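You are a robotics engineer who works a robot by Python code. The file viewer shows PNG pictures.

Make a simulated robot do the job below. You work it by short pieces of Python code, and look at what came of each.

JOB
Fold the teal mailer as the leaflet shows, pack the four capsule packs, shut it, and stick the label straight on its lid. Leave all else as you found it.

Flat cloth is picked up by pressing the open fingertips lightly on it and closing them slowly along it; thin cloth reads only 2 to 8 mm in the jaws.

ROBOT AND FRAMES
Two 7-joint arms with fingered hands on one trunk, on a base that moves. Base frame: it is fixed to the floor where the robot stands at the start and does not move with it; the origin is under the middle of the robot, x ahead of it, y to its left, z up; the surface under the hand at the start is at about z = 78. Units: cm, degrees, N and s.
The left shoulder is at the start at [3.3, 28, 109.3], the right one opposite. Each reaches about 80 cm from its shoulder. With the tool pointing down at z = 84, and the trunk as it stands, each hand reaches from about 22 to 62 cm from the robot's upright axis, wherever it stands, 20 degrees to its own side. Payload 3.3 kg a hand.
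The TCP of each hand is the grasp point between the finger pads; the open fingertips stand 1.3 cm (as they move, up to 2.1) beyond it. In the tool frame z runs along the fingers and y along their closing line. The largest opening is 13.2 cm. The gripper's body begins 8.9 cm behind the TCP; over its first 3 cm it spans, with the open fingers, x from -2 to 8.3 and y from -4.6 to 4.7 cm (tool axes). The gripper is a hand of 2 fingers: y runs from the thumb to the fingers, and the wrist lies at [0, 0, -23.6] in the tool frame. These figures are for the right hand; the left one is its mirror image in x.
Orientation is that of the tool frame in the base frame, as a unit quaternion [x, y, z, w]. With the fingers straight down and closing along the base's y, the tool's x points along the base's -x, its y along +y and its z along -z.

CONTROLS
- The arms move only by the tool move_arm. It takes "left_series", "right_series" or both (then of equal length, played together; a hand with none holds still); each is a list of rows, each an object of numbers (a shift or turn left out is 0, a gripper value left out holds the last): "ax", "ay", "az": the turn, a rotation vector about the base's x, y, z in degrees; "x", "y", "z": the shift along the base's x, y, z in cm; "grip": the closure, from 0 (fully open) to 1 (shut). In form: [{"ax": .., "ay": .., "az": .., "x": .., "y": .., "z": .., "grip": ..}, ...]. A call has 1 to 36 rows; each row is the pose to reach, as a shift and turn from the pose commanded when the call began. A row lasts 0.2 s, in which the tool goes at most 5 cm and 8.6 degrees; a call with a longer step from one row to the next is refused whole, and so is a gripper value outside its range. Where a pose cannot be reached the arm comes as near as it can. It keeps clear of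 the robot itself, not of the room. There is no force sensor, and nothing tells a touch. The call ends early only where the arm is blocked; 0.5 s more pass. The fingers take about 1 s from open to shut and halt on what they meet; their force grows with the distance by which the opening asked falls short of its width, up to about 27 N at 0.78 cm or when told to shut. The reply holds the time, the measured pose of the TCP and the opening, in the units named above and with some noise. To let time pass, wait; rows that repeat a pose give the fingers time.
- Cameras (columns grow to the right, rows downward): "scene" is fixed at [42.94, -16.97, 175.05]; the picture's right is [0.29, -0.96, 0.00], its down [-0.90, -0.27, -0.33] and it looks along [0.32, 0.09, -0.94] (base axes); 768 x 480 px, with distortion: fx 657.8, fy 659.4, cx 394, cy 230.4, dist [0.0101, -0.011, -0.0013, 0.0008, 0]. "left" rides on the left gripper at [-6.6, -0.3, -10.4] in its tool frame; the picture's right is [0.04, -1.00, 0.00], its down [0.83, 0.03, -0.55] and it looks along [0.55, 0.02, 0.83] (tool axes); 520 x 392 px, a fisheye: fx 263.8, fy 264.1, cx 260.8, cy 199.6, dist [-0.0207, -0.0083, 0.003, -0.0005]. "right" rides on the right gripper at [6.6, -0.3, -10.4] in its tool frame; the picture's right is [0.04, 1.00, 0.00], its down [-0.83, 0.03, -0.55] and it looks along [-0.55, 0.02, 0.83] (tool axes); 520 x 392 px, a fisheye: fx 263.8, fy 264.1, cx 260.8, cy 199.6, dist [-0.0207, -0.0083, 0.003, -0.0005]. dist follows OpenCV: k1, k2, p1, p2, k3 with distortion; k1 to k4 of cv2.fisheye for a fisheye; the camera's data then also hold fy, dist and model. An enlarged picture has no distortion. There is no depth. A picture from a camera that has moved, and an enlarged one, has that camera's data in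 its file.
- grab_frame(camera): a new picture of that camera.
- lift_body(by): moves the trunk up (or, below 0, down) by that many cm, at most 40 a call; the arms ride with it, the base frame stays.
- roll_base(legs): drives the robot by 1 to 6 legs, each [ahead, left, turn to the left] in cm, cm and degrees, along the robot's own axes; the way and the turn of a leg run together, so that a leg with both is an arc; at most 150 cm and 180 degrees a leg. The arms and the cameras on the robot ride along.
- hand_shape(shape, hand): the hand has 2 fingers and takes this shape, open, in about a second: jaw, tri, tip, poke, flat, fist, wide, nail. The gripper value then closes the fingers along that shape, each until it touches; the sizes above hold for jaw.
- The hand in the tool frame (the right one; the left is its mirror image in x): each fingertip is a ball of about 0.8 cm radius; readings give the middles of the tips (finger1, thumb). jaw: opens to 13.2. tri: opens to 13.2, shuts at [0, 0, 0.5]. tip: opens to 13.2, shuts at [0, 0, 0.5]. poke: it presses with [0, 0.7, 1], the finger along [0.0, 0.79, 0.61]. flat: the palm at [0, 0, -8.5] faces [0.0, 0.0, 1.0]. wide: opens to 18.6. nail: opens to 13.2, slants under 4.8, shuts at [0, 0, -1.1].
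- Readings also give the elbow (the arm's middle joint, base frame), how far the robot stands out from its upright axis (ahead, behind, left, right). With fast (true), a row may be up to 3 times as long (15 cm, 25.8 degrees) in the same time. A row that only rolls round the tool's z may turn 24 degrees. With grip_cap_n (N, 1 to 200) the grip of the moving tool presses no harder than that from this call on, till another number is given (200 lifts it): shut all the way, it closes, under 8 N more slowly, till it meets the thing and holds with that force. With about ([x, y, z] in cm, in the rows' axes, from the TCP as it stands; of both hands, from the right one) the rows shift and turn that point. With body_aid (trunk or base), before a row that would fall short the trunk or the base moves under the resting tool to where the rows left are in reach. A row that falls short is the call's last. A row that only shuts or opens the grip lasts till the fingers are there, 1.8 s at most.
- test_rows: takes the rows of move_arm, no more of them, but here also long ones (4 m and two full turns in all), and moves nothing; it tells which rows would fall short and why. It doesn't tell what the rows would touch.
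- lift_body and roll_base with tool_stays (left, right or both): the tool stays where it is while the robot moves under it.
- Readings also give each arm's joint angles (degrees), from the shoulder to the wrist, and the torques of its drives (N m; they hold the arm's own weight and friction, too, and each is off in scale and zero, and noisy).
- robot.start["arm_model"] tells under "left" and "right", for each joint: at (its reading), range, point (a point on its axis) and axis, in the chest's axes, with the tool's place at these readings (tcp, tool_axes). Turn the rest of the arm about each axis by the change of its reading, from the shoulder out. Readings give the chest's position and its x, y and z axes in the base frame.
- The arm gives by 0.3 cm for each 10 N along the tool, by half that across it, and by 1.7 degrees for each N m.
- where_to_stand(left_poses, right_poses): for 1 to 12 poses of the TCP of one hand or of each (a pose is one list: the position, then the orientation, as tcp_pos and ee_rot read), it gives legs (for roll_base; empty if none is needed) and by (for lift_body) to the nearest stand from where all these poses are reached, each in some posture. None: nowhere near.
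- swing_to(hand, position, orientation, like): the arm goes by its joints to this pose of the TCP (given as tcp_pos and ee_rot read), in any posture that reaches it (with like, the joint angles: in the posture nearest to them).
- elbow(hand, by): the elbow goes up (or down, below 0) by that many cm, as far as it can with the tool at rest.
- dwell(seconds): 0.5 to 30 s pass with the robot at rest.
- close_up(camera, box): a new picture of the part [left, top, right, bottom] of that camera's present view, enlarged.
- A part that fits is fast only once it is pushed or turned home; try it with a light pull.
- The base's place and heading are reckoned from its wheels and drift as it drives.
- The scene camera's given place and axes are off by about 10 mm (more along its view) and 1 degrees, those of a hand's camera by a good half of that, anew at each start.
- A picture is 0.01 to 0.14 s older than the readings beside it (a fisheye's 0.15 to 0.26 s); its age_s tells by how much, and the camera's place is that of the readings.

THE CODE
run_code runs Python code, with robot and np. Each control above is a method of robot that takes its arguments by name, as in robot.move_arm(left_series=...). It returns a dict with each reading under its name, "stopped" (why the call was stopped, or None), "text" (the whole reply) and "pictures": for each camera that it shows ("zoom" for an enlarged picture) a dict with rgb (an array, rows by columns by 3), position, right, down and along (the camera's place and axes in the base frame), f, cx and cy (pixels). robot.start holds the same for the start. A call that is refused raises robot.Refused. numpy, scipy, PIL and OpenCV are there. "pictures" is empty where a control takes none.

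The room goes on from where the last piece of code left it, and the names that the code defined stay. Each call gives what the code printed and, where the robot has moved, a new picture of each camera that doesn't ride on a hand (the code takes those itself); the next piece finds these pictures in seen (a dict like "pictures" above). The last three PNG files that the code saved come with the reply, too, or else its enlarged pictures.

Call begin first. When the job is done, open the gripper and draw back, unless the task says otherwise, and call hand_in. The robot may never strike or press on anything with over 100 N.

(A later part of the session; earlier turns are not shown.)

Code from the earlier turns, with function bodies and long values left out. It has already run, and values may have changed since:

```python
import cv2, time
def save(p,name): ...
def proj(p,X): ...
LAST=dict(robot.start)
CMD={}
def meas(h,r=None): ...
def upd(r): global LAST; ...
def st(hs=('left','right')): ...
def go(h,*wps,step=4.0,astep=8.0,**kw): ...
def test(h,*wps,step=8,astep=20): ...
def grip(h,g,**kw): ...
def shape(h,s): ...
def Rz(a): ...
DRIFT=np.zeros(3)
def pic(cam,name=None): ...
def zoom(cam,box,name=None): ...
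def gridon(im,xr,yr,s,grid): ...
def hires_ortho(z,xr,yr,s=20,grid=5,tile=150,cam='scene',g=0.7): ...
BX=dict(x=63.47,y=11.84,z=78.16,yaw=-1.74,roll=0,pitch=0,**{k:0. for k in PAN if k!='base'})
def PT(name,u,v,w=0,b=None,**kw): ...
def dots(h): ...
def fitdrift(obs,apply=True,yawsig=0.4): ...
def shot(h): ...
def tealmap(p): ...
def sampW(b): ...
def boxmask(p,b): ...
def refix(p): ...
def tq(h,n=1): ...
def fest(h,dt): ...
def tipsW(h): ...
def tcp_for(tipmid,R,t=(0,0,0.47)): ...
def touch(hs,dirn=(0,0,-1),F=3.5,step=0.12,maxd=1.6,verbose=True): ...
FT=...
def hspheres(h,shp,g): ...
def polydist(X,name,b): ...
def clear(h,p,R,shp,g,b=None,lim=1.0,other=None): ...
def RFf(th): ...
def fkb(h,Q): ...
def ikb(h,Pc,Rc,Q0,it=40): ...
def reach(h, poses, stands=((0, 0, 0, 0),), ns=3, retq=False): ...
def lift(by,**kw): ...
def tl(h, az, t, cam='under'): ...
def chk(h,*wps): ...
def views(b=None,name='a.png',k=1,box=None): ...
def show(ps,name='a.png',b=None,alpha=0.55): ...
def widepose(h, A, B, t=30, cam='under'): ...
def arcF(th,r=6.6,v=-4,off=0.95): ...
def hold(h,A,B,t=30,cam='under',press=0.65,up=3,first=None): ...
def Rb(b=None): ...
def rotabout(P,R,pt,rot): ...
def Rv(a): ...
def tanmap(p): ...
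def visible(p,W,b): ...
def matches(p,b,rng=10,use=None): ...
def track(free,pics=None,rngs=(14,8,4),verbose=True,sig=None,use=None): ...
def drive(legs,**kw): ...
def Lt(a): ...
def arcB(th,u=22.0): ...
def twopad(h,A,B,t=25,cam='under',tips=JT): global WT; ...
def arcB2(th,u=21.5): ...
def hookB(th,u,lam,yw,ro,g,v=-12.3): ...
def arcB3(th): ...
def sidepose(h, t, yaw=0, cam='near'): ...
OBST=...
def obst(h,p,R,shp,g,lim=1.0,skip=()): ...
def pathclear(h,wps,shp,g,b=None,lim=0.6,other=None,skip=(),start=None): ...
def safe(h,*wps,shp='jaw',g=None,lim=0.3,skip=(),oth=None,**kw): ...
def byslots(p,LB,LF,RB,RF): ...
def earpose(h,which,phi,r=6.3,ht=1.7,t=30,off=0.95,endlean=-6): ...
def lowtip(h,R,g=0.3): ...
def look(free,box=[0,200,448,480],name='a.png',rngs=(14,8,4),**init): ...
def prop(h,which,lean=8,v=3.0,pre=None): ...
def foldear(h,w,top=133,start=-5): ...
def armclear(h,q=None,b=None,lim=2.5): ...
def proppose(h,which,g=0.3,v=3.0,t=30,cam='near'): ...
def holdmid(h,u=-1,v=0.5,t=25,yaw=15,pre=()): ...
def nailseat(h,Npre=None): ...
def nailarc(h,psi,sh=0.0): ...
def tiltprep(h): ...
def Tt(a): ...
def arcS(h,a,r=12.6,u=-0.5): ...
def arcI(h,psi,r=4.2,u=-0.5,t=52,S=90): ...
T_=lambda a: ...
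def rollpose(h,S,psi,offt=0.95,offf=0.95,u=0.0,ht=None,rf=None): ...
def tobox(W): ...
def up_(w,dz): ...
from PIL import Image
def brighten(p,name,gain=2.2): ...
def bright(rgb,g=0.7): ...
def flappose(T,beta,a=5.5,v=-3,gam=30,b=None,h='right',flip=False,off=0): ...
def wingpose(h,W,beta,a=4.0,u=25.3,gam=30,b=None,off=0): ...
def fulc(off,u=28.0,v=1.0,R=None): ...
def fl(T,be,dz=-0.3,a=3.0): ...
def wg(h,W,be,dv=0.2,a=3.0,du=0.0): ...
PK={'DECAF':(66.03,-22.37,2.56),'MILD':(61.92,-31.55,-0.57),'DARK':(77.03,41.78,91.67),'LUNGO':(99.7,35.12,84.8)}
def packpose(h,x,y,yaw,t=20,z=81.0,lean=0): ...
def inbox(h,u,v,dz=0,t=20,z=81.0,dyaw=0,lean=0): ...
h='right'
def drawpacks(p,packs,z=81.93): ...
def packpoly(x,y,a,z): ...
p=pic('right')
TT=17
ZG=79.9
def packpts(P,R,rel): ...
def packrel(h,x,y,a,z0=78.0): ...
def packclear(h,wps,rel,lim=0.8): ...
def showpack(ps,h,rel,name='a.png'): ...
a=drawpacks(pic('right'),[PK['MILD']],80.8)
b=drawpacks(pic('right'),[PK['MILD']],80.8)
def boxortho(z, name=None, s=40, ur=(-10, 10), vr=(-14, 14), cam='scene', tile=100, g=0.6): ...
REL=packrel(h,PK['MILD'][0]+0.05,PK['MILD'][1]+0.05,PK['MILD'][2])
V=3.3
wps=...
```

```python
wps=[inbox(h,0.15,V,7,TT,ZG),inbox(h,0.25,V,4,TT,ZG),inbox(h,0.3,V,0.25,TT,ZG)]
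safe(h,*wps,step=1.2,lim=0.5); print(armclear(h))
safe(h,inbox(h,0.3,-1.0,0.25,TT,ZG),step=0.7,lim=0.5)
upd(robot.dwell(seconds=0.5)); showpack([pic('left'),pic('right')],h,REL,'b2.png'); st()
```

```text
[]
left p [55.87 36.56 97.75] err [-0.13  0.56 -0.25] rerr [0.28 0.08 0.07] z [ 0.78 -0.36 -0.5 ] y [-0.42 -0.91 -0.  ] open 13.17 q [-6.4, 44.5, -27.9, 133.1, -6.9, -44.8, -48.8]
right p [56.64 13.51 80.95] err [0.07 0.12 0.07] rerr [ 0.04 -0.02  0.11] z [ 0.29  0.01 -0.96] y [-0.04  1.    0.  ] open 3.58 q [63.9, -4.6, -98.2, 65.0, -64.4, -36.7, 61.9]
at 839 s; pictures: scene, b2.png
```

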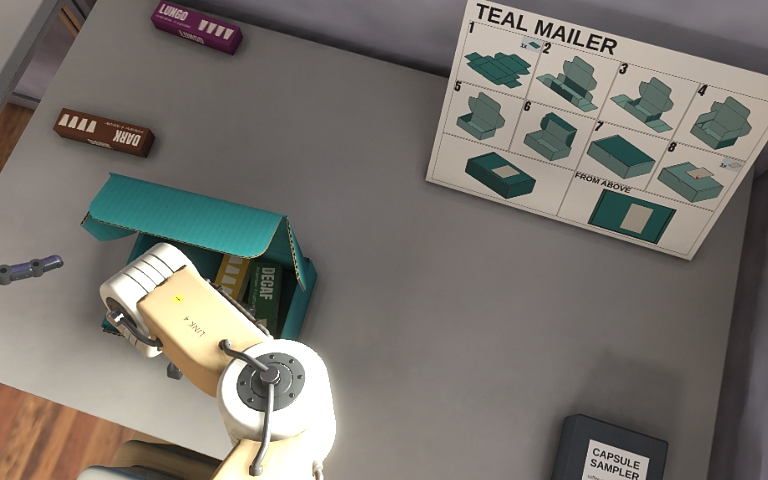

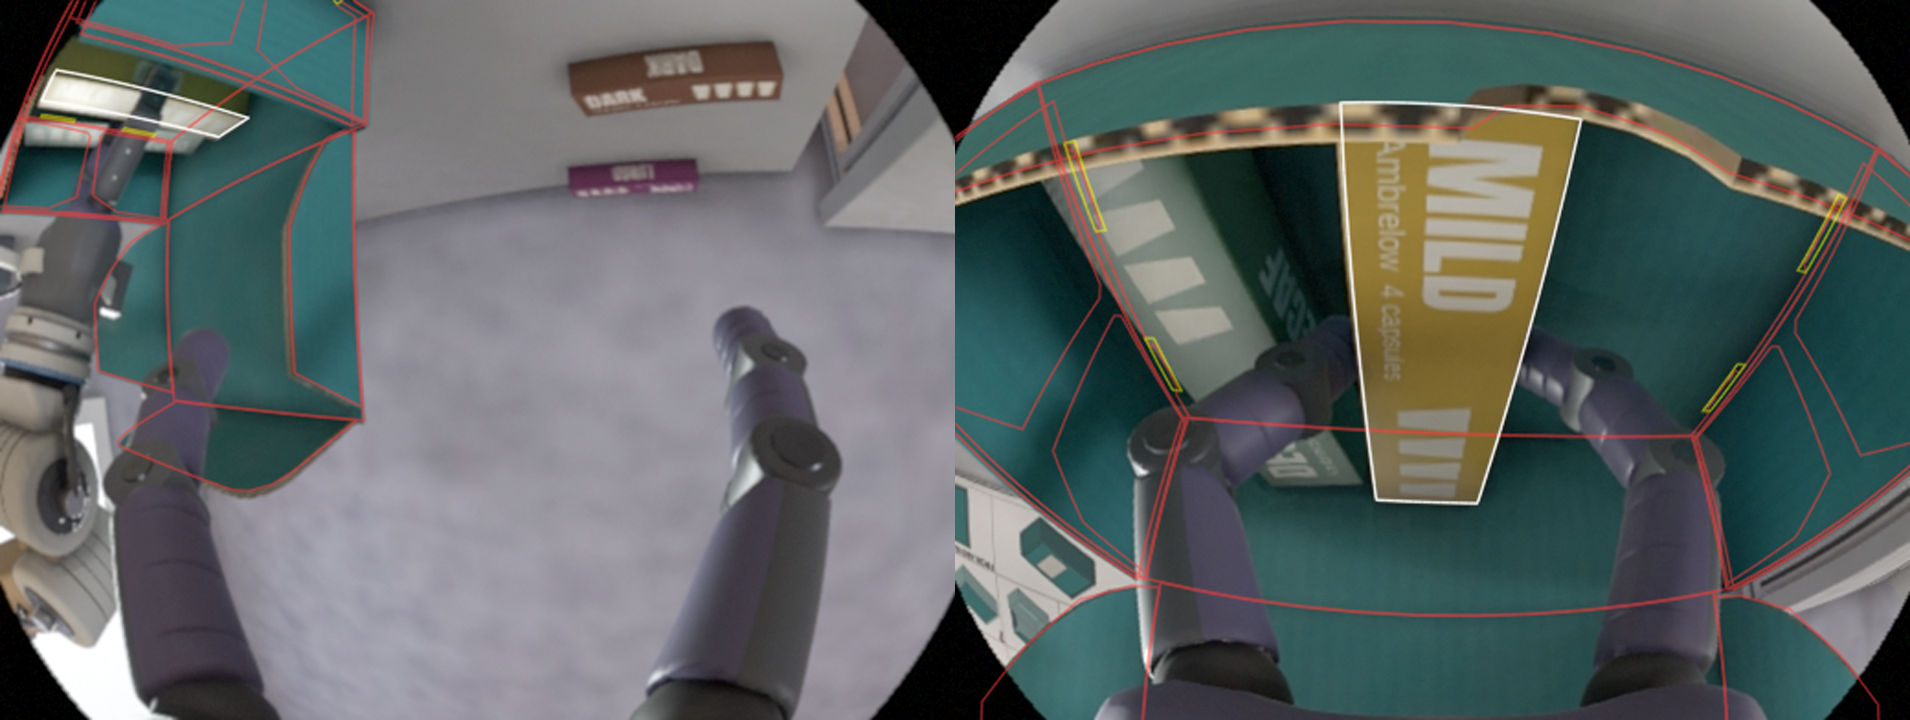

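```python
go(h,inbox(h,0.5,-1.0,0.0,TT,ZG),step=0.5); grip(h,0.66)
safe(h,inbox(h,0.2,-0.8,2,TT,ZG),inbox(h,-0.5,0,6,TT,ZG),step=2,lim=0.4)
def pushpose(h,u,v,z,lean=13,az=90):
    R=Rv(-lean)*Rb()*tl(h,az,0.01); X=PT('base',u,v); return tcp_for([X[0],X[1],z],R),R
wps=[inbox(h,-2,0,7,TT,ZG),(inbox(h,-2,0,7,TT,ZG)[0],Rv(-15)*Rb()*tl(h,45,0.01)),pushpose(h,-2,2,87),pushpose(h,0.2,3,83),pushpose(h,0.3,3,80.05),pushpose(h,0.3,-1.8,80.05)]
print(pathclear(h,wps,'jaw',0.68,lim=1.5)); print(test(h,*wps)[:400])
```

```text
{'F': (1.24, 'f1', 29), 'base': (0.28, 'ftip', 29), 'table': (0.52, 'ftip', 29)}
right hand would fall short: row 8, 9 (row 8: the arm would meet the robot's body; short by 0.9 cm and 0.0 degrees; another posture of the arm reaches the last pose; with body_aid the robot looks for a place from which the rows are in reach)
right fingertips at the last pose, as now bent (base frame): [[53.8, 12.5, 79.4], [59.8, 12.7, 80.8]]
at 842 s; pictures: scene
```

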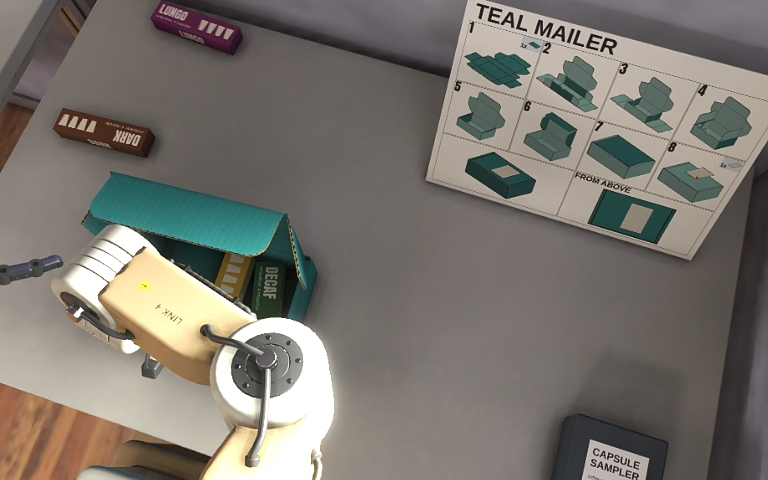

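```python
def pushpose(h,u,v,z,lean=12,az=90,t=0.01):
    R=Rv(-lean)*Rb()*tl(h,az,t); X=PT('base',u,v); return tcp_for([X[0],X[1],z],R),R
for t in (0.01,5,9):
    wps=[inbox(h,-2,0,7,TT,ZG),(inbox(h,-2,0,7,TT,ZG)[0],Rv(-15)*Rb()*tl(h,45,t)),pushpose(h,-2,1,87,t=t),pushpose(h,0.2,2.5,83,t=t),pushpose(h,0.3,2.5,80.05,t=t),pushpose(h,0.3,-1.8,80.05,t=t)]
    print(t,pathclear(h,wps,'jaw',0.68,lim=1.5)); print(test(h,*wps,step=3,astep=8)[:300])
```

```text
0.01 {'F': (1.31, 'f1', 29), 'base': (0.33, 'ftip', 29), 'table': (0.57, 'ftip', 29)}
right hand would fall short: row 16 (row 16: the arm would meet the robot's body; short by 1.8 cm and 0.0 degrees; another posture of the arm reaches the last pose; with body_aid the robot looks for a place from which the rows are in reach)
right fingertips at the last pose, as now bent (base frame)
5 {'F': (1.32, 'f1', 29), 'base': (0.33, 'ftip', 29), 'table': (0.57, 'ftip', 29)}
every row is in reach
right fingertips at the last pose, as now bent (base frame): [[53.8, 12.5, 79.4], [59.8, 12.7, 80.8]]
9 {'F': (1.32, 'f1', 29), 'base': (0.33, 'ftip', 29), 'table': (0.57, 'ftip', 29)}
every row is in reach
right fingertips at the last pose, as now bent (base frame): [[53.8, 12.5, 79.4], [59.8, 12.7, 80.8]]
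at 842 s; pictures: scene
```

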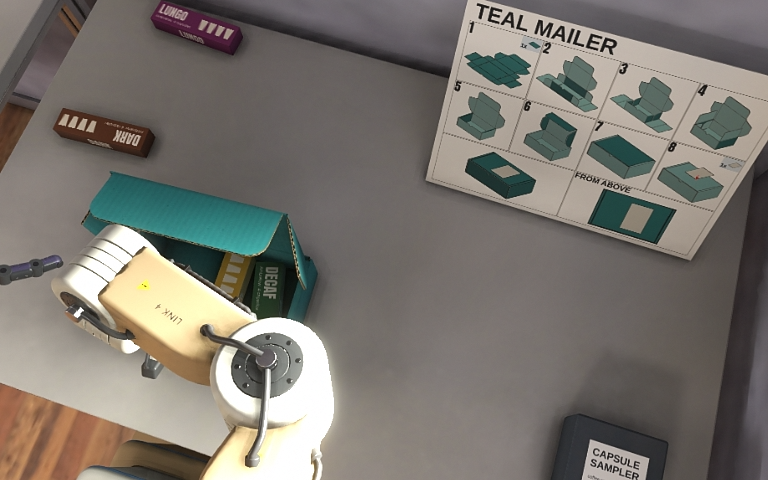

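```python
t=6
wps=[inbox(h,-2,0,7,TT,ZG),(inbox(h,-2,0,7,TT,ZG)[0],Rv(-15)*Rb()*tl(h,45,t)),pushpose(h,-2,1,87,t=t),pushpose(h,0.2,2.6,83,t=t),pushpose(h,0.3,2.6,80.15,t=t)]
safe(h,*wps,step=2.5,lim=0.25); print(armclear(h,lim=1.5),tipsW(h).round(2))
safe(h,pushpose(h,0.3,-1.6,80.15,t=t),step=0.7,lim=0.25); print(tobox(tipsW(h)).round(2))
safe(h,pushpose(h,0.3,-0.8,80.4,t=t),pushpose(h,0,-0.5,84,t=t),pushpose(h,-4,-2,89,t=t),pushpose(h,-6,-12,92,t=20),pushpose(h,-6,-24,93,t=25,az=45),step=3,lim=0.25)
_=boxortho(81.08,'r1.png',s=45)
```

```text
[] [[53.58 16.86 79.54]
 [59.54 17.14 80.83]]
[[-2.7  -1.55  1.49]
 [ 3.27 -1.47  2.78]]
at 851 s; pictures: scene, r1.png
```

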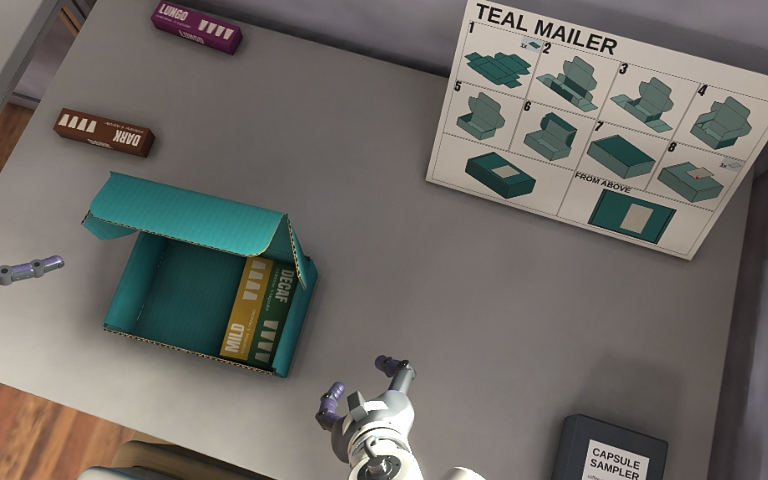

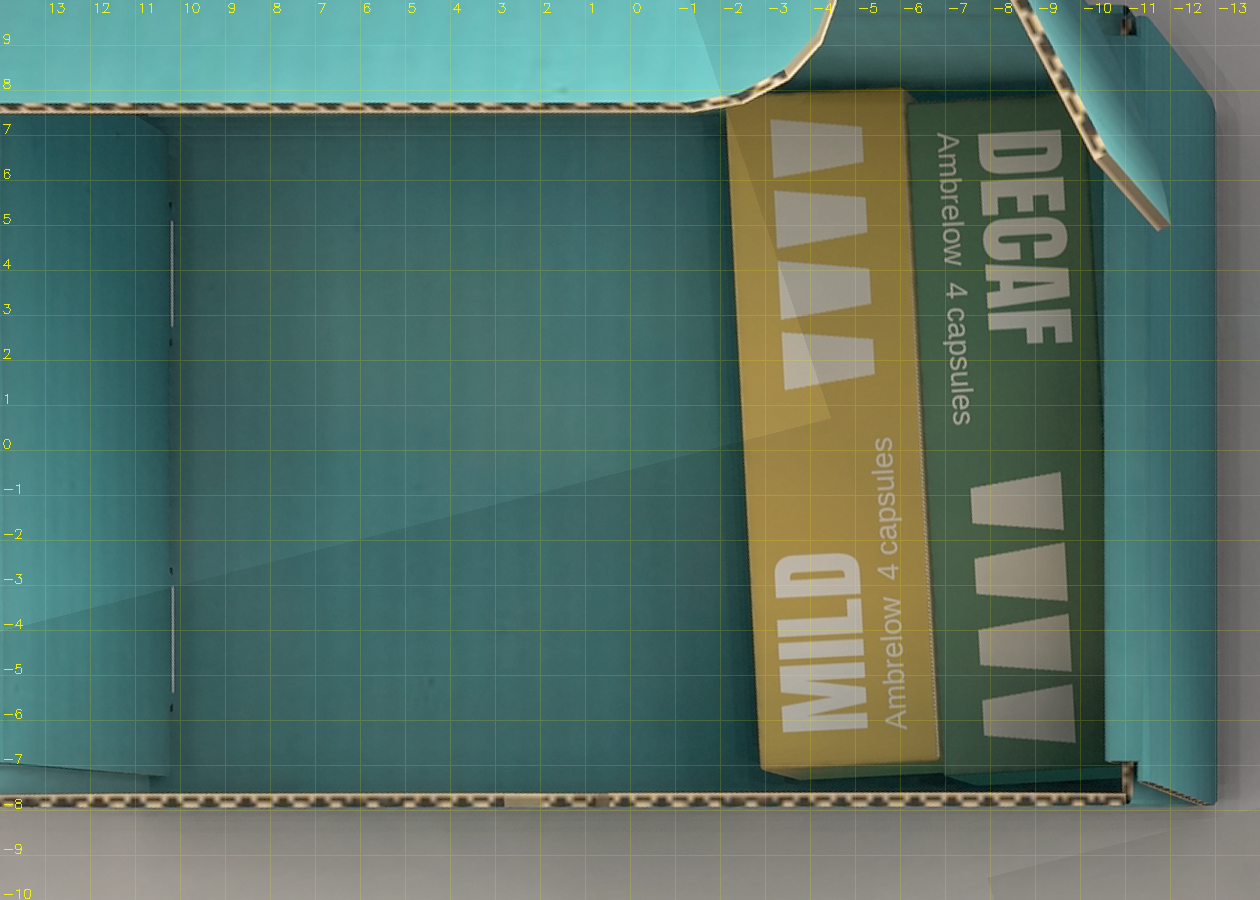

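```python
BX['x']+=0.15
def pl(P,R): return [float(v) for v in P]+[float(v) for v in R.as_quat()]
h='left'
x,y,a=PK['LUNGO']
for t,cam in ((50,'up'),(60,'up'),(70,'up'),(45,'under')):
    R=Rz(a-90)*tl(h,0,t,cam); P=tcp_for([x,y,79.6],R,(0,0,-1.0))
    r=robot.where_to_stand(left_poses=[pl(P,R)]); print(t,cam,r['text'][:260])
    stands=[(dx,dy,dz,da) for dx,dy,da in ((6,0,0),(5,0,-15),(4,-3,-25),(3,-3,-35)) for dz in (-30,-22,-14)]
    print(reach(h,[(P,R)],stands,ns=6).round(1).T)
Pd=packpose(h,PK['DARK'][0],PK['DARK'][1],PK['DARK'][2]-180,t=TT,z=ZG); print(Pd[1].apply([0,0,1]))
print(reach(h,[Pd],stands,ns=6).round(1).T)
print(LAST['stands out'], LAST['text'][-900:])
```

```text
50 up legs: [[7.5, 0.0, 0.0], [0.0, 0.0, -30.0]]
by: -20.0
[[-3.5 -4.8 -7.2 26.  28.2 -1.5 34.6 35.9 39.4 40.7 43.2 47.4]]
60 up legs: [[7.5, 0.0, 0.0], [0.0, 0.0, -30.0]]
by: -20.0
[[-1.8 -3.6 -6.4 26.6 27.8 -0.6 36.6 39.7 41.8 45.2 49.6 51.2]]
70 up legs: [[7.5, 0.0, 0.0], [0.0, 0.0, -30.0]]
by: -20.0
[[-0.8 -3.1 -6.3 28.8 31.4 -0.9 43.1 44.  42.6 54.1 53.9 52.1]]
45 under legs: [[7.5, 0.0, 0.0], [0.0, 0.0, -30.0]]
by: -30.0
[[-5.  -5.6 -7.9 34.7 20.3 -2.2 48.9 49.1 32.6 36.4 47.1 50.5]]
[ 0.01 -0.29 -0.96]
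[[-0.9  2.2  1.  14.9 21.3 25.8  4.8 14.8 26.  25.3  2.1 21.9]]
[44.8, 30.7, 54.6, 61.3] 7
left_shape: jaw
left_fingertips: [[0.03, 7.4, 0.51], [-0.02, -7.4, 0.55]]
left_joint angles: [-6.6, 44.3, -27.9, 132.5, -6.7, -44.2, -49.2]
left_joint torques: [6.38, 2.62, 3.58, 3.94, 0.62, 0.45, -0.01]
left_elbow: [17.83, 64.07, 108.34]
right_tcp_pos: [50.87, -9.95, 93.43]
right_ee_rot: [-0.395, 0.869, 0.048, 0.293]
right_opening: 4.45
right_shape: jaw
right_fingertips: [[0.02, 3.0, 0.44], [-0.04, -3.11, 0.42]]
right_joint angles: [77.6, 70.6, -111.8, 132.1, -27.4, -33.8, -11.6]
right_joint torques: [5.98, 1.38, 6.42, 2.11, 0.66, -0.05, 0.09]
right_elbow: [30.17, -38.12, 126.63]
right joints allow a turn about the tool's z of: [180.0, -160.0]
trunk travel left (down, up): [-58.0, 18.1]
robot x, y, heading: [16.45, 16.83, 0.2]
stands out: [44.8, 30.7, 54.6, 61.3]
chest position: [16.61, 16.43, 130.09]
chest axes: [[1.0, 0.0021, -0.0086], [-0.0021, 1.0, 0.0004], [0.0086, -0.0004, 1.0]]
at 851 s; pictures: scene
```

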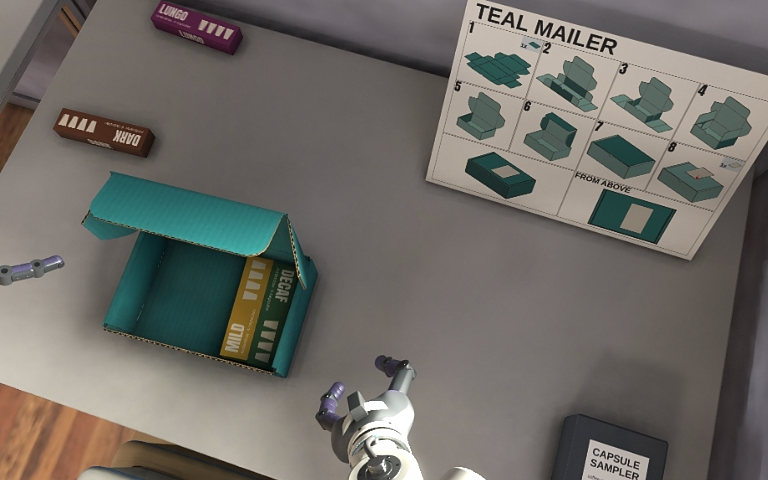

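```python
R=Rz(a-90)*tl(h,0,60,'up'); P=tcp_for([x,y,79.6],R,(0,0,-1.0))
stands=[(dx,dy,dz,da) for dx,dy,da in ((1,0,-28),(1,0,-32),(0,0,-36),(1,-3,-32)) for dz in (-24,-18,-12)]
print(reach(h,[(P,R),Pd],stands,ns=6).round(1).T)
wps=[([48,42,98],tl('left',15,40),0.55),([30,55,98],tl('left',-20,10))]
print(test(h,*wps)[:200]); safe(h,*wps,lim=1)
upd(robot.dwell(seconds=0.6)); p=pic('left'); Image.fromarray(cv2.resize(bright(p['rgb']),None,fx=2,fy=2)).save('z1.png'); st()
```

```text
[[39.8 41.4 17.4 43.4 44.9 36.6 47.8 49.2 40.5 47.6 49.1 36.4]
 [13.1 21.2 26.2  8.9 18.8 26.   4.  15.8 26.   6.  16.7 26. ]]
left hand would fall short: row 2, 3, 4, 5 (row 2: joint 4 at its end (1 is at the shoulder); short by 3.7 cm and 9.0 degrees; the last pose is in reach with the trunk moved by 15.0 cm; with body_aid 
left hand would fall short: row 2, 3, 4, 5 (row 2: joint 4 at its end (1 is at the shoulder); short by 3.7 cm and 9.0 degrees; the last pose is in reach with the trunk moved by 15.0 cm; with body_aid the robot looks for a place from which the rows are in reach)
Traceback (most recent call last):
  File "code161", line 5, in <module>
    print(test(h,*wps)[:200]); safe(h,*wps,lim=1)
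                               ~~~~^^^^^^^^^^^^^^
  File "code62", line 22, in safe
    chk(h,*wps); return go(h,*wps,**kw)
    ~~~^^^^^^^^
  File "code35", line 8, in chk
    if not t.startswith('every'): print(t); raise RuntimeError('not in reach')
                                            ^^^^^^^^^^^^^^^^^^^^^^^^^^^^^^^^^^
RuntimeError: not in reach
at 851 s; pictures: scene
```

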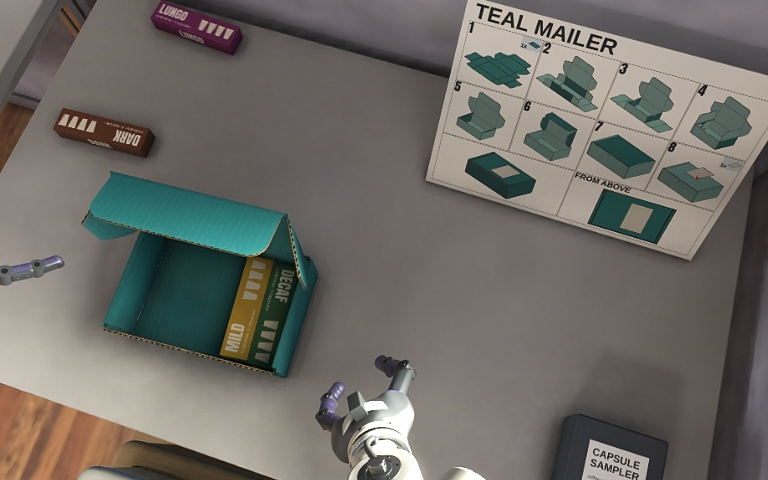

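```python
for Pq in ([50,50,88],[46,54,88],[55,48,88]):
    wps=[([56,43,94],tl('left',25,40),0.55),(Pq,tl('left',60,10)),(Pq,tl('left',120,10))]
    t_=test(h,*wps); print(Pq,t_[:160])
    if t_.startswith('every'): break
safe(h,*wps,lim=1)
upd(robot.dwell(seconds=0.6)); p=pic('left'); Image.fromarray(cv2.resize(bright(p['rgb']),None,fx=2,fy=2)).save('z1.png'); st(); print(p['position'],p['along'],p['right'])
```

```text
[50, 50, 88] every row is in reach
left fingertips at the last pose, as now bent (base frame): [[43.5, 53.9, 87.4], [56.3, 46.4, 87.4]]
left p [49.98 50.11 87.88] err [-0.02  0.11 -0.12] rerr [0.02 0.35 0.1 ] z [-0.09 -0.15 -0.98] y [-0.87  0.5   0.01] open 5.85 q [72.3, 52.9, -90.9, 94.8, -73.8, -2.1, -79.9]
right p [50.88 -9.91 93.44] err [-0.1   0.05  0.05] rerr [ 0.   -0.09 -0.03] z [ 0.47  0.32 -0.82] y [-0.72  0.68 -0.15] open 4.45 q [77.9, 70.9, -111.7, 132.6, -27.8, -33.9, -11.3]
[54.45 56.59 96.55] [-0.37 -0.59 -0.72] [ 0.85 -0.53 -0.  ]
at 856 s; pictures: scene, z1.png
```

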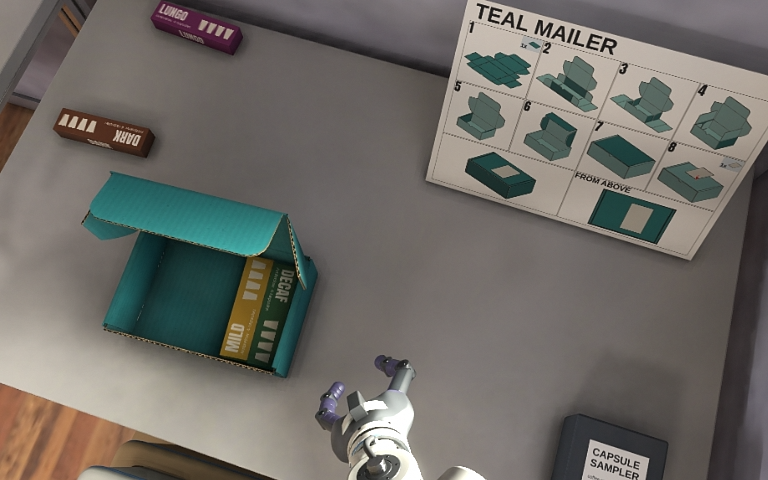

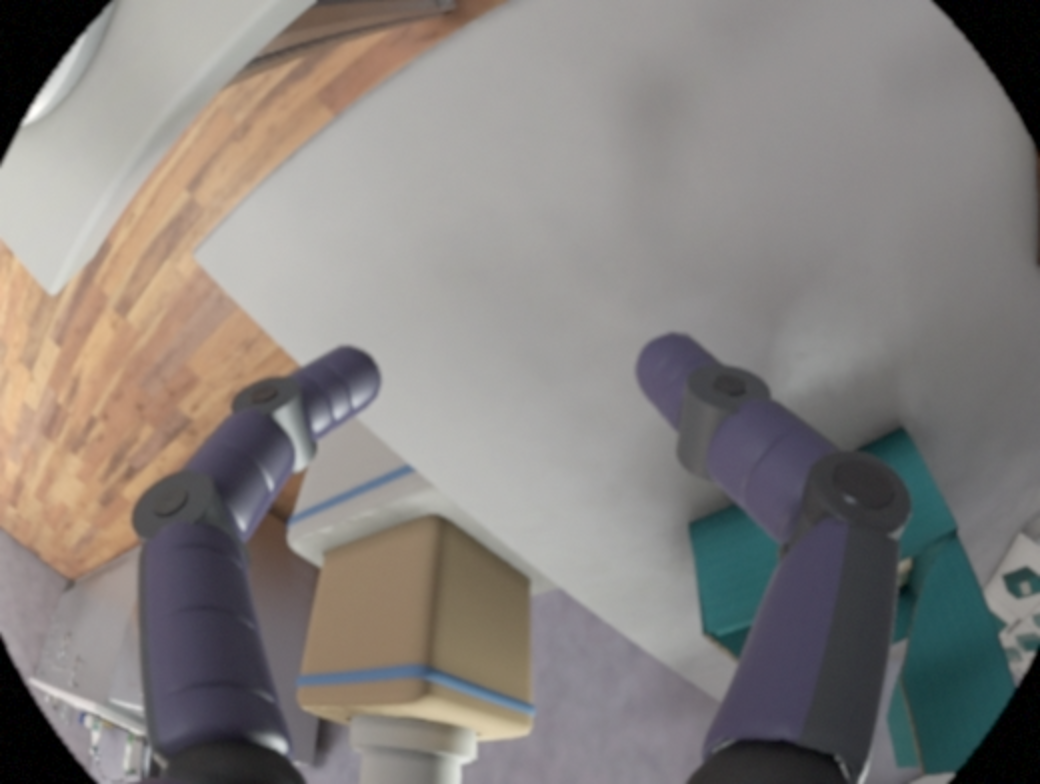

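```python
safe(h,([56,46,90],tl('left',60,15)),([68,44,92],tl('left',10,35)),lim=1)
safe('right',([54,-14,104],tl('right',40,40)),lim=1)
drive([[0.5,0,-32]],tool_stays='left'); st()
lift(-16,tool_stays='left'); st(); print(armclear('left',lim=5),LAST['left_elbow'])
```

```text
drive None [16.47, 16.0, -30.8]
left p [67.58 45.11 91.77] err [0. 0. 0.] rerr [0. 0. 0.] z [ 0.56 -0.09 -0.82] y [-0.16 -0.99 -0.  ] open 5.85 q [33.6, 97.7, -83.8, 128.7, -8.7, -42.9, 23.2]
right p [ 33.37 -29.15 103.87] err [0. 0. 0.] rerr [0. 0. 0.] z [ 0.63  0.1  -0.77] y [-0.16  0.99 -0.  ] open 4.45 q [92.7, 84.1, -99.8, 132.2, -44.1, -8.9, 2.7]
lift None [17.27, 15.99, 117.75] [0.8588, -0.5113, -0.032]
left p [67.45 45.15 91.92] err [0. 0. 0.] rerr [0. 0. 0.] z [ 0.56 -0.09 -0.82] y [-0.16 -0.99 -0.  ] open 5.85 q [40.6, 113.3, -57.3, 143.1, -44.8, -29.9, 50.5]
right p [ 33.32 -29.21  91.94] err [0. 0. 0.] rerr [0. 0. 0.] z [ 0.63  0.1  -0.77] y [-0.16  0.99 -0.  ] open 4.45 q [96.1, 85.0, -101.6, 133.2, -44.4, -8.9, 3.1]
[] [43.42, 65.13, 125.89]
at 868 s; pictures: scene
```

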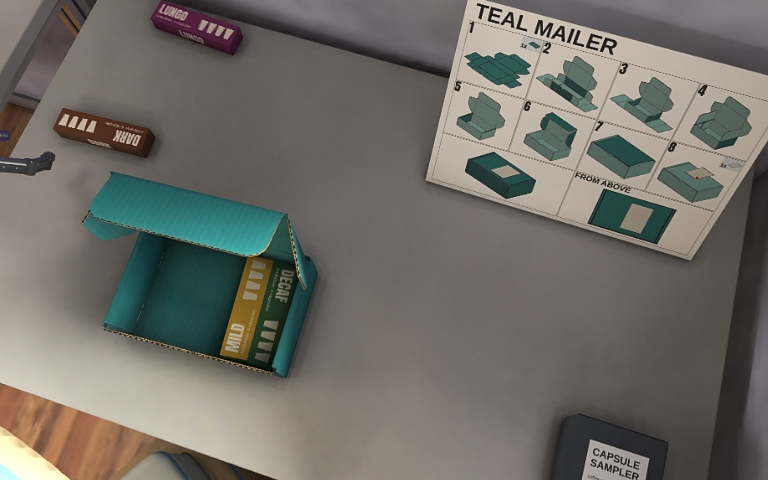

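```python
safe(h,([78,36,92],tl('left',10,55),0.0),lim=1,g=0.0,grip_cap_n=25)
lift(-5,tool_stays='left'); grip(h,0.0)
o1,i1=dots('left')
safe(h,([90,22,92],tl('left',25,60)),lim=1)
o2,i2=dots('left'); Image.fromarray(np.vstack([i1,i2])).save('z1.png'); print(len(o1),len(o2))
D0=np.array(DRIFT); C0=pic('scene')['position'].copy()
fitdrift(o1+o2,yawsig=1.0); print(DRIFT, pic('scene')['position']); st()
```

```text
lift None [17.71, 15.81, 112.84] [0.8581, -0.511, -0.05]
3 3
drift change [-0.12  0.26  0.3 ] res [0.03 0.04 0.09 0.06 0.05 0.04]
[-0.44  0.24  0.16] [ 42.75 -16.85 174.2 ]
left p [90.15 21.81 91.97] err [ 0.15 -0.19 -0.03] rerr [ 0.02  0.3  -0.09] z [ 0.78 -0.37 -0.5 ] y [-0.42 -0.91  0.  ] open 13.08 q [56.1, 61.1, -49.8, 99.9, -36.8, -41.8, 6.4]
right p [ 33.37 -29.14  86.87] err [ 0.   -0.02 -0.01] rerr [-0.11  0.03 -0.05] z [ 0.63  0.1  -0.77] y [-0.16  0.99 -0.  ] open 4.45 q [59.6, 85.4, -61.6, 134.3, -48.2, -9.4, 2.9]
at 875 s; pictures: scene, z1.png
```

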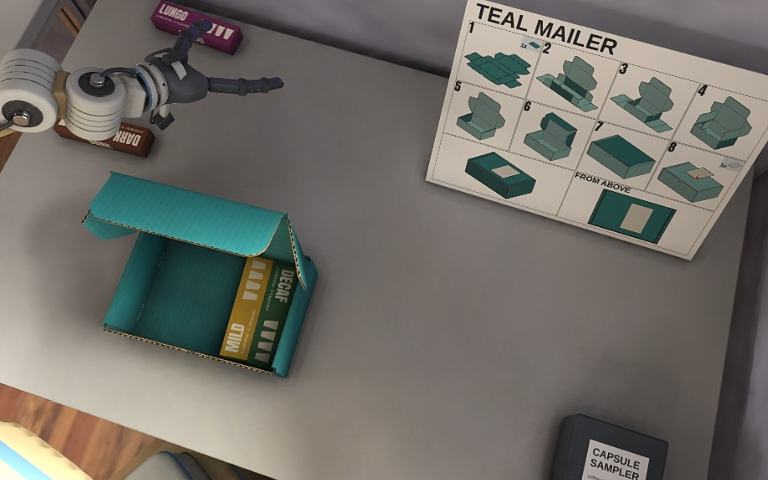

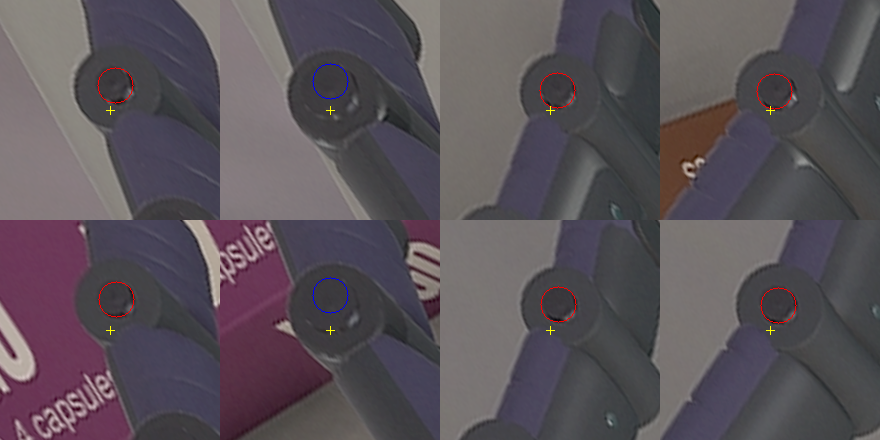

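```python
def driftpk(D0):
    c0=np.array([55,10,0.])
    for n,(x,y,a) in list(PK.items()):
        q=Rz(-D0[2]).apply(np.array([x,y,0])-c0-[D0[0],D0[1],0]); q=Rz(DRIFT[2]).apply(q)+c0+[DRIFT[0],DRIFT[1],0]
        PK[n]=(float(q[0]),float(q[1]),a+DRIFT[2]-D0[2])
        if n in OBST: OBST[n]=(*PK[n],14.92,3.98,2.8)
driftpk(D0); print(PK)
x,y,a=PK['DARK']; ad=a-180
grip(h,0.55)
wps=[([84,38,93],tl('left',50,35)),packpose(h,x,y,ad,t=TT,z=86)]
print(test(h,*wps,packpose(h,x,y,ad,t=TT,z=ZG),packpose(h,x,y,ad,t=TT,z=84),packpose(h,74,44,-45,t=TT,z=84),packpose(h,71,46,0,t=TT,z=84),packpose(h,71,46,0,t=TT,z=ZG))[:300])
safe(h,*wps,lim=1); upd(robot.dwell(seconds=0.6)); print(armclear(h,lim=4),LAST['left_elbow'])
Image.fromarray(cv2.resize(drawpacks(pic('left'),[PK['DARK'],PK['LUNGO']],80.8),None,fx=2,fy=2)).save('z2.png')
```

```text
{'DECAF': (66.34931012502318, -21.675279796899982, np.float64(2.858773169568913)), 'MILD': (62.24039055633969, -31.286238446198364, np.float64(-0.2712268304310872)), 'DARK': (77.14331460412265, 42.996387091753874, np.float64(91.96877316956892)), 'LUNGO': (100.11831314678707, 36.37673147650305, np.float64(85.09877316956891))}
every row is in reach
left fingertips at the last pose, as now bent (base frame): [[70.9, 42.2, 80.0], [70.9, 49.7, 79.9]]
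[] [56.6, 56.64, 115.29]
at 881 s; pictures: scene, z2.png
```

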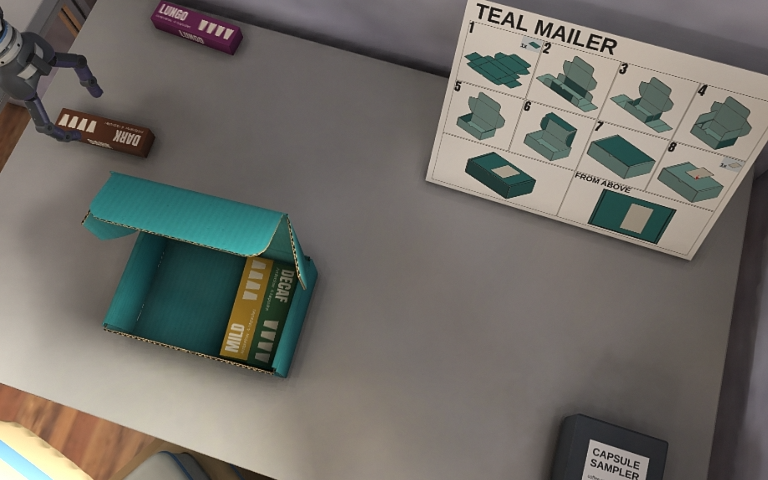

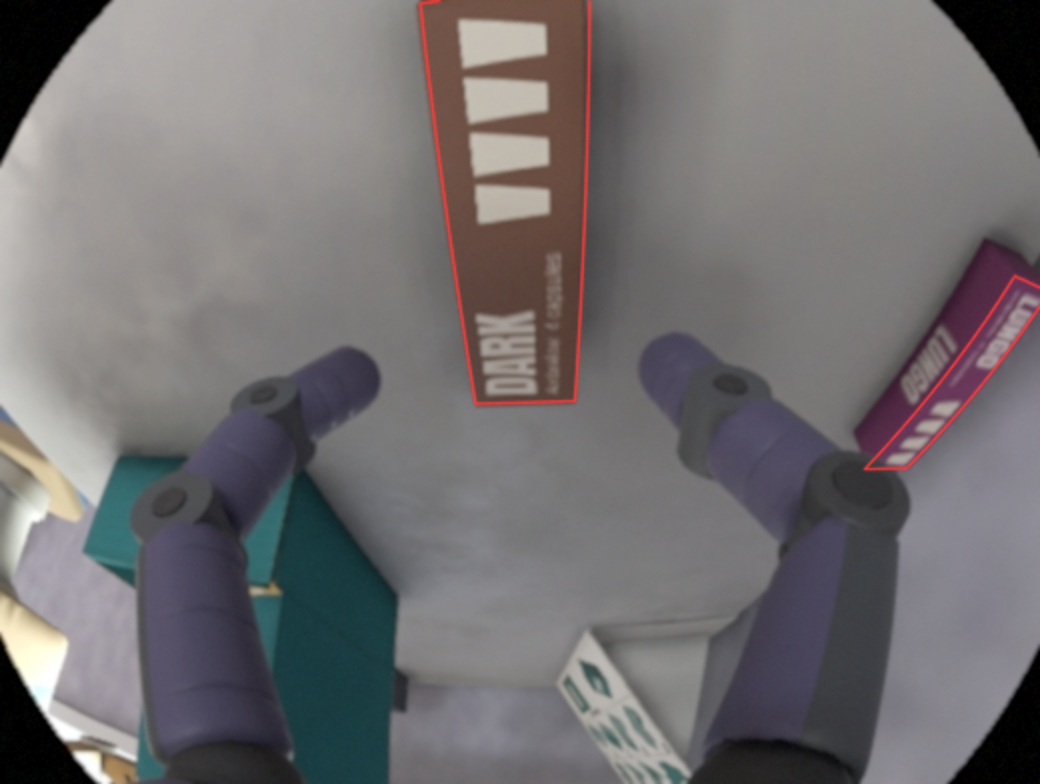

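```python
OBST.pop('DARK')
safe(h,packpose(h,x,y,ad,t=TT,z=ZG),step=2,lim=0.3); grip(h,1.0,grip_cap_n=10); print(LAST['left_opening'])
wps=[packpose(h,x,y,ad,t=TT,z=83),packpose(h,74,45,-45,t=TT,z=83),packpose(h,69,47,0,t=TT,z=83),packpose(h,69,47,0,t=TT,z=ZG+0.03)]
safe(h,*wps,step=2,lim=0.3); grip(h,0.55)
PK['DARK']=(69,47,0)
safe(h,packpose(h,69,47,0,t=TT,z=86),([84,40,90],tl(h,5,40)),step=3,lim=0.3); OBST['DARK']=(69,47,0,14.92,3.98,2.8)
shape(h,'wide'); print(LAST['left_opening'],LAST['left_fingertips'],FT['wide'])
x,y,a=PK['LUNGO']; RW=Rz(a-90)*tl(h,0,42)
def widep(x,y,z,R=None): R=R or RW; return tcp_for([x,y,z],R,(0,0,-0.6)),R
print(test(h,widep(x-3,y,86),widep(x,y,83),widep(x,y,79.7),widep(x,y,83),widep(83,36,83),widep(83,36,79.7))[:400])
```

```text
3.54
18.59 [[0.0, 10.11, -1.21], [0.0, -10.03, -1.33]] [(0, [(6.7, -5.7), (8.9, -3), (10.2, -1.3), (-7, -5.7), (-9, -3.1), (-10.1, -1.45)])]
every row is in reach
left fingertips at the last pose, as now bent (base frame): [[81.6, 25.8, 80.2], [83.3, 46.0, 80.3]]
at 893 s; pictures: scene
```

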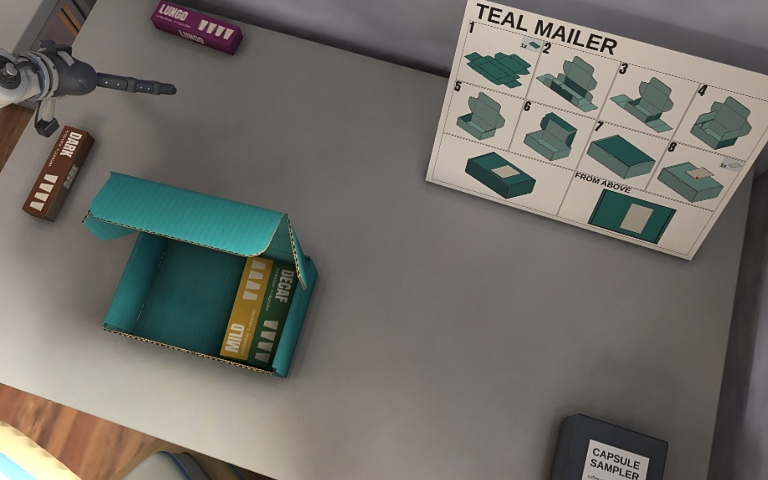

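```python
for g in (0.2,0.08):
    grip(h,g); upd(robot.dwell(seconds=0.5)); print(g,LAST['left_opening'],LAST['left_fingertips'])
    if g==0.2: zt=np.mean(np.array(LAST['left_fingertips'])[:,2])
def widep(x,y,z,R=None): R=R or RW; return tcp_for([x,y,z],R,(0,0,zt)),R
go(h,widep(x-4,y,87),widep(x-1,y,84),step=3); upd(robot.dwell(seconds=0.6)); print(armclear(h,lim=4),LAST['left_elbow'])
Image.fromarray(cv2.resize(drawpacks(pic('left'),[PK['LUNGO']],80.8),None,fx=2,fy=2)).save('z2.png'); st()
```

```text
0.2 15.0 [[-0.01, 8.21, -0.04], [-0.06, -8.37, 0.01]]
0.08 16.9 [[0.01, 9.24, -0.62], [0.02, -9.43, -0.83]]
[] [61.68, 46.49, 114.42]
left p [98.94 36.06 84.24] err [-0.19 -0.32  0.25] rerr [0.01 0.27 0.11] z [ 0.66 -0.06 -0.75] y [-0.08 -1.    0.  ] open 16.9 q [93.3, 49.9, -119.8, 54.7, -32.0, -8.2, 37.0]
right p [ 33.39 -29.12  86.87] err [ 0.02  0.   -0.01] rerr [-0.11  0.03 -0.05] z [ 0.63  0.1  -0.77] y [-0.16  0.99 -0.  ] open 4.45 q [33.4, 82.5, -40.6, 131.7, -46.4, -12.4, -2.7]
at 898 s; pictures: scene, z2.png
```

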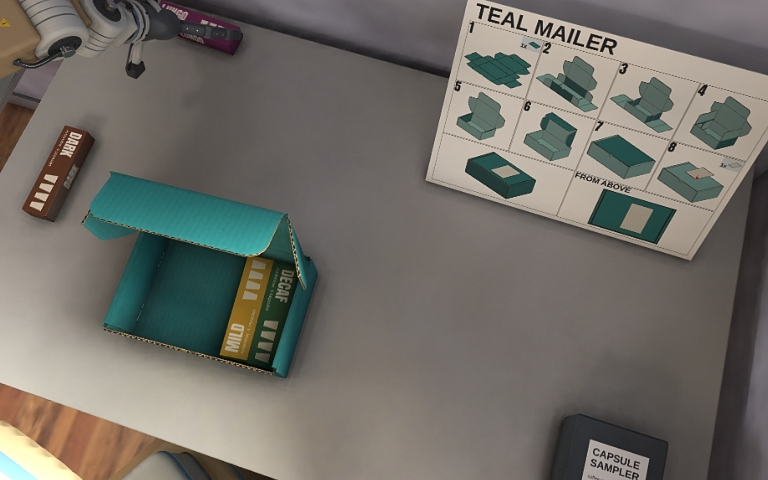

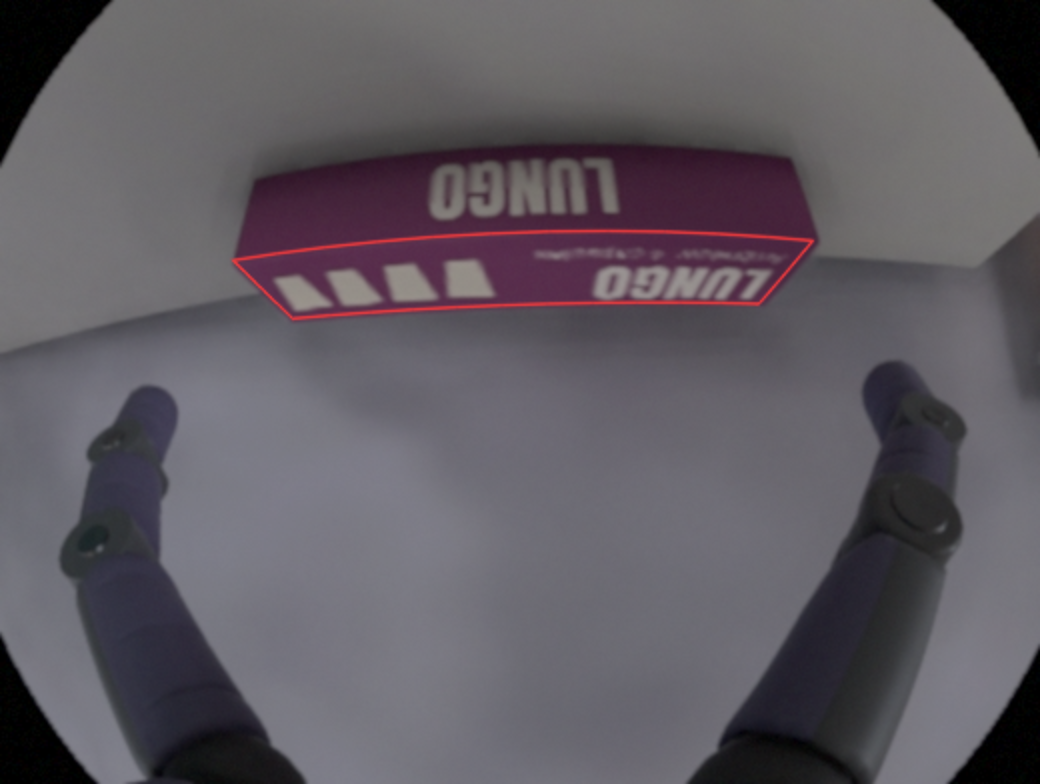

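```python
grip(h,0.0)
go(h,widep(x+0.3,y+0.2,82),widep(x+0.4,y+0.2,79.5),step=1.5); print(tipsW(h).round(2))
grip(h,1.0,grip_cap_n=7); upd(robot.dwell(seconds=0.6)); print(LAST['left_opening'],tipsW(h).round(2),(meas(h)[0]-CMD[h][0]).round(2))
a1=drawpacks(pic('left'),[PK['LUNGO']],80.8)
P,R=CMD[h]; go(h,(P+[-4,0,0.1],R),step=1.0); upd(robot.dwell(seconds=0.5)); print(LAST['left_opening'])
a2=drawpacks(pic('left'),[(x-4,y,a)],80.8); Image.fromarray(np.hstack([a1,a2])).save('z2.png')
```

```text
[[ 98.65  26.39  80.43]
 [100.23  46.55  80.67]]
15.64 [[ 99.62  28.03  79.92]
 [100.94  44.67  79.83]] [-0.13 -0.21  0.23]
15.39
at 906 s; pictures: scene, z2.png
```

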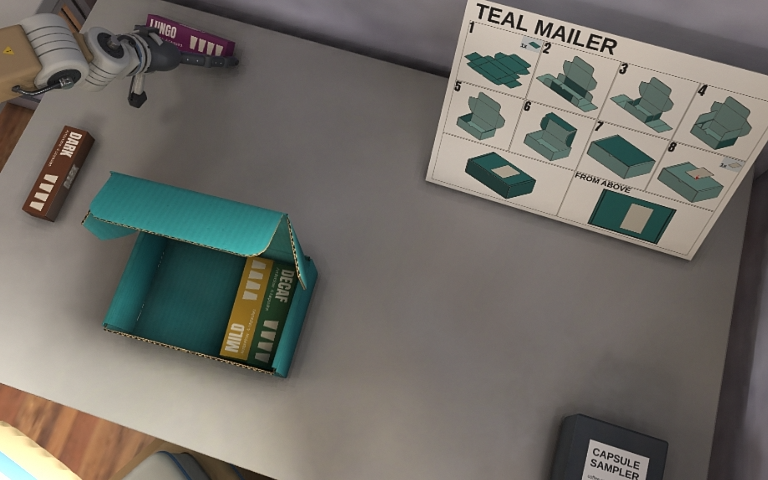

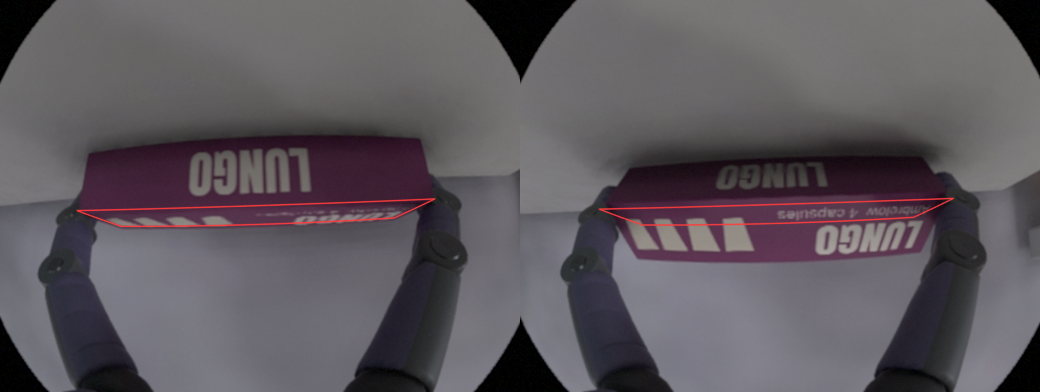

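```python
P,R=CMD[h]; go(h,(P+[1.3,0,-0.1],R),step=0.4); upd(robot.dwell(seconds=0.5)); print(LAST['left_opening'])
a1=drawpacks(pic('left'),[(x-2.7,y,a)],80.8)
grip(h,0.0); upd(robot.dwell(seconds=0.5))
P,R=CMD[h]; go(h,(P+[-2,0,3],R),(P+[-4,0,7],R),step=1.5); shape(h,'jaw'); grip(h,0.45,grip_cap_n=20); upd(robot.dwell(seconds=0.5))
p=pic('left'); a2=drawpacks(p,[(x-2.7,y,a)],80.8); Image.fromarray(np.hstack([a1,a2])).save('z2.png')
```

```text
15.4
at 914 s; pictures: scene, z2.png
```

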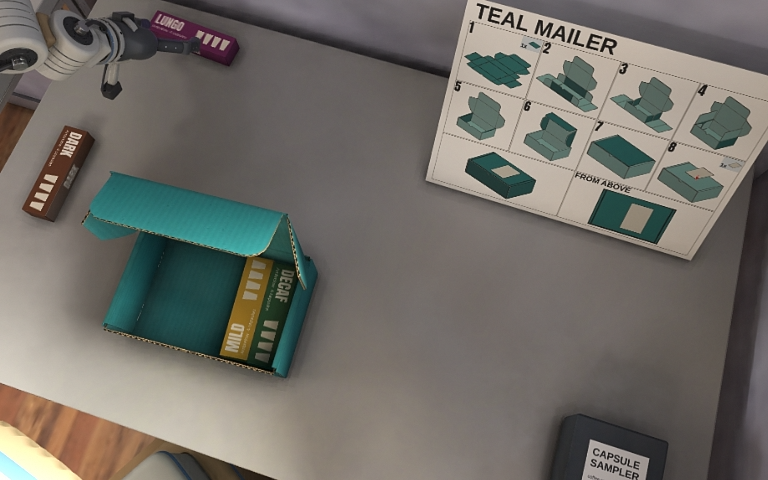

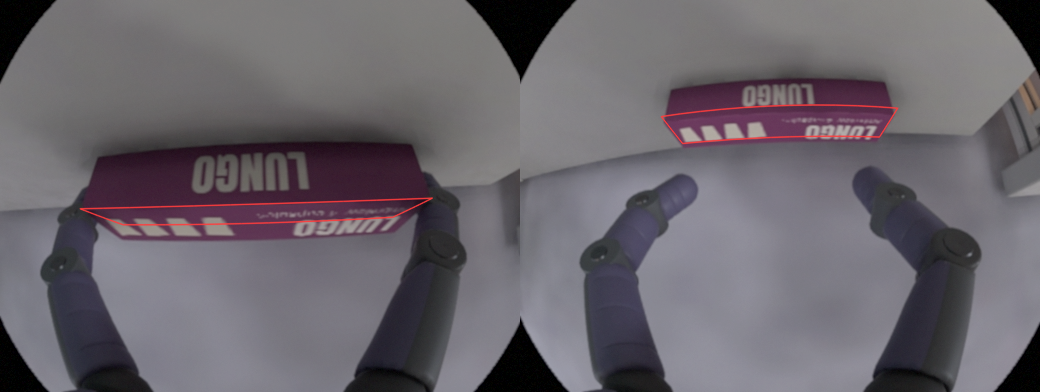

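```python
save(hires_ortho(80.8,(92,104),(25,47),s=30,grid=1,tile=100),'z1.png')
xl,yl,al=x-2.3,y,a-1.5
for t in (20,25,30,35,42):
    R=Rz(al-90)*tl(h,0,t); d=Rz(al-90).apply([1,0,0])
    Pq=tcp_for(np.array([xl,yl,79.7])+d*(2+0.95/np.cos(np.radians(t))+1.1*np.tan(np.radians(t))+0.4),R)
    t_=test(h,(Pq+[-1,0,5],R),(Pq,R),(Pq+[-16,0,0],R)); print(t,Pq.round(1),t_[:150])
```

```text
20 [101.4  36.   80.1] left hand would fall short: row 2, 3, 4 (row 2: the arm is stretched; short by 2.1 cm and 7.0 degrees; another posture of the arm reaches the last pos
25 [101.6  36.   80.1] left hand would fall short: row 1, 2 (row 1: the arm is stretched; short by 1.7 cm and 4.0 degrees; another posture of the arm reaches the last pose; 
30 [101.7  35.9  80.1] left hand would fall short: row 1, 2 (row 1: the arm is stretched; short by 0.7 cm and 1.0 degrees; another posture of the arm reaches the last pose; 
35 [101.9  35.9  80.1] left hand would fall short: row 2 (row 2: joint 3 at its end (1 is at the shoulder); short by 2.6 cm and 0.0 degrees; another posture of the arm reach
42 [102.1  35.9  80. ] every row is in reach
left fingertips at the last pose, as now bent (base frame): [[85.9, 31.4, 79.8], [86.9, 40.2, 79.8]]
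at 914 s; pictures: scene, z1.png
```

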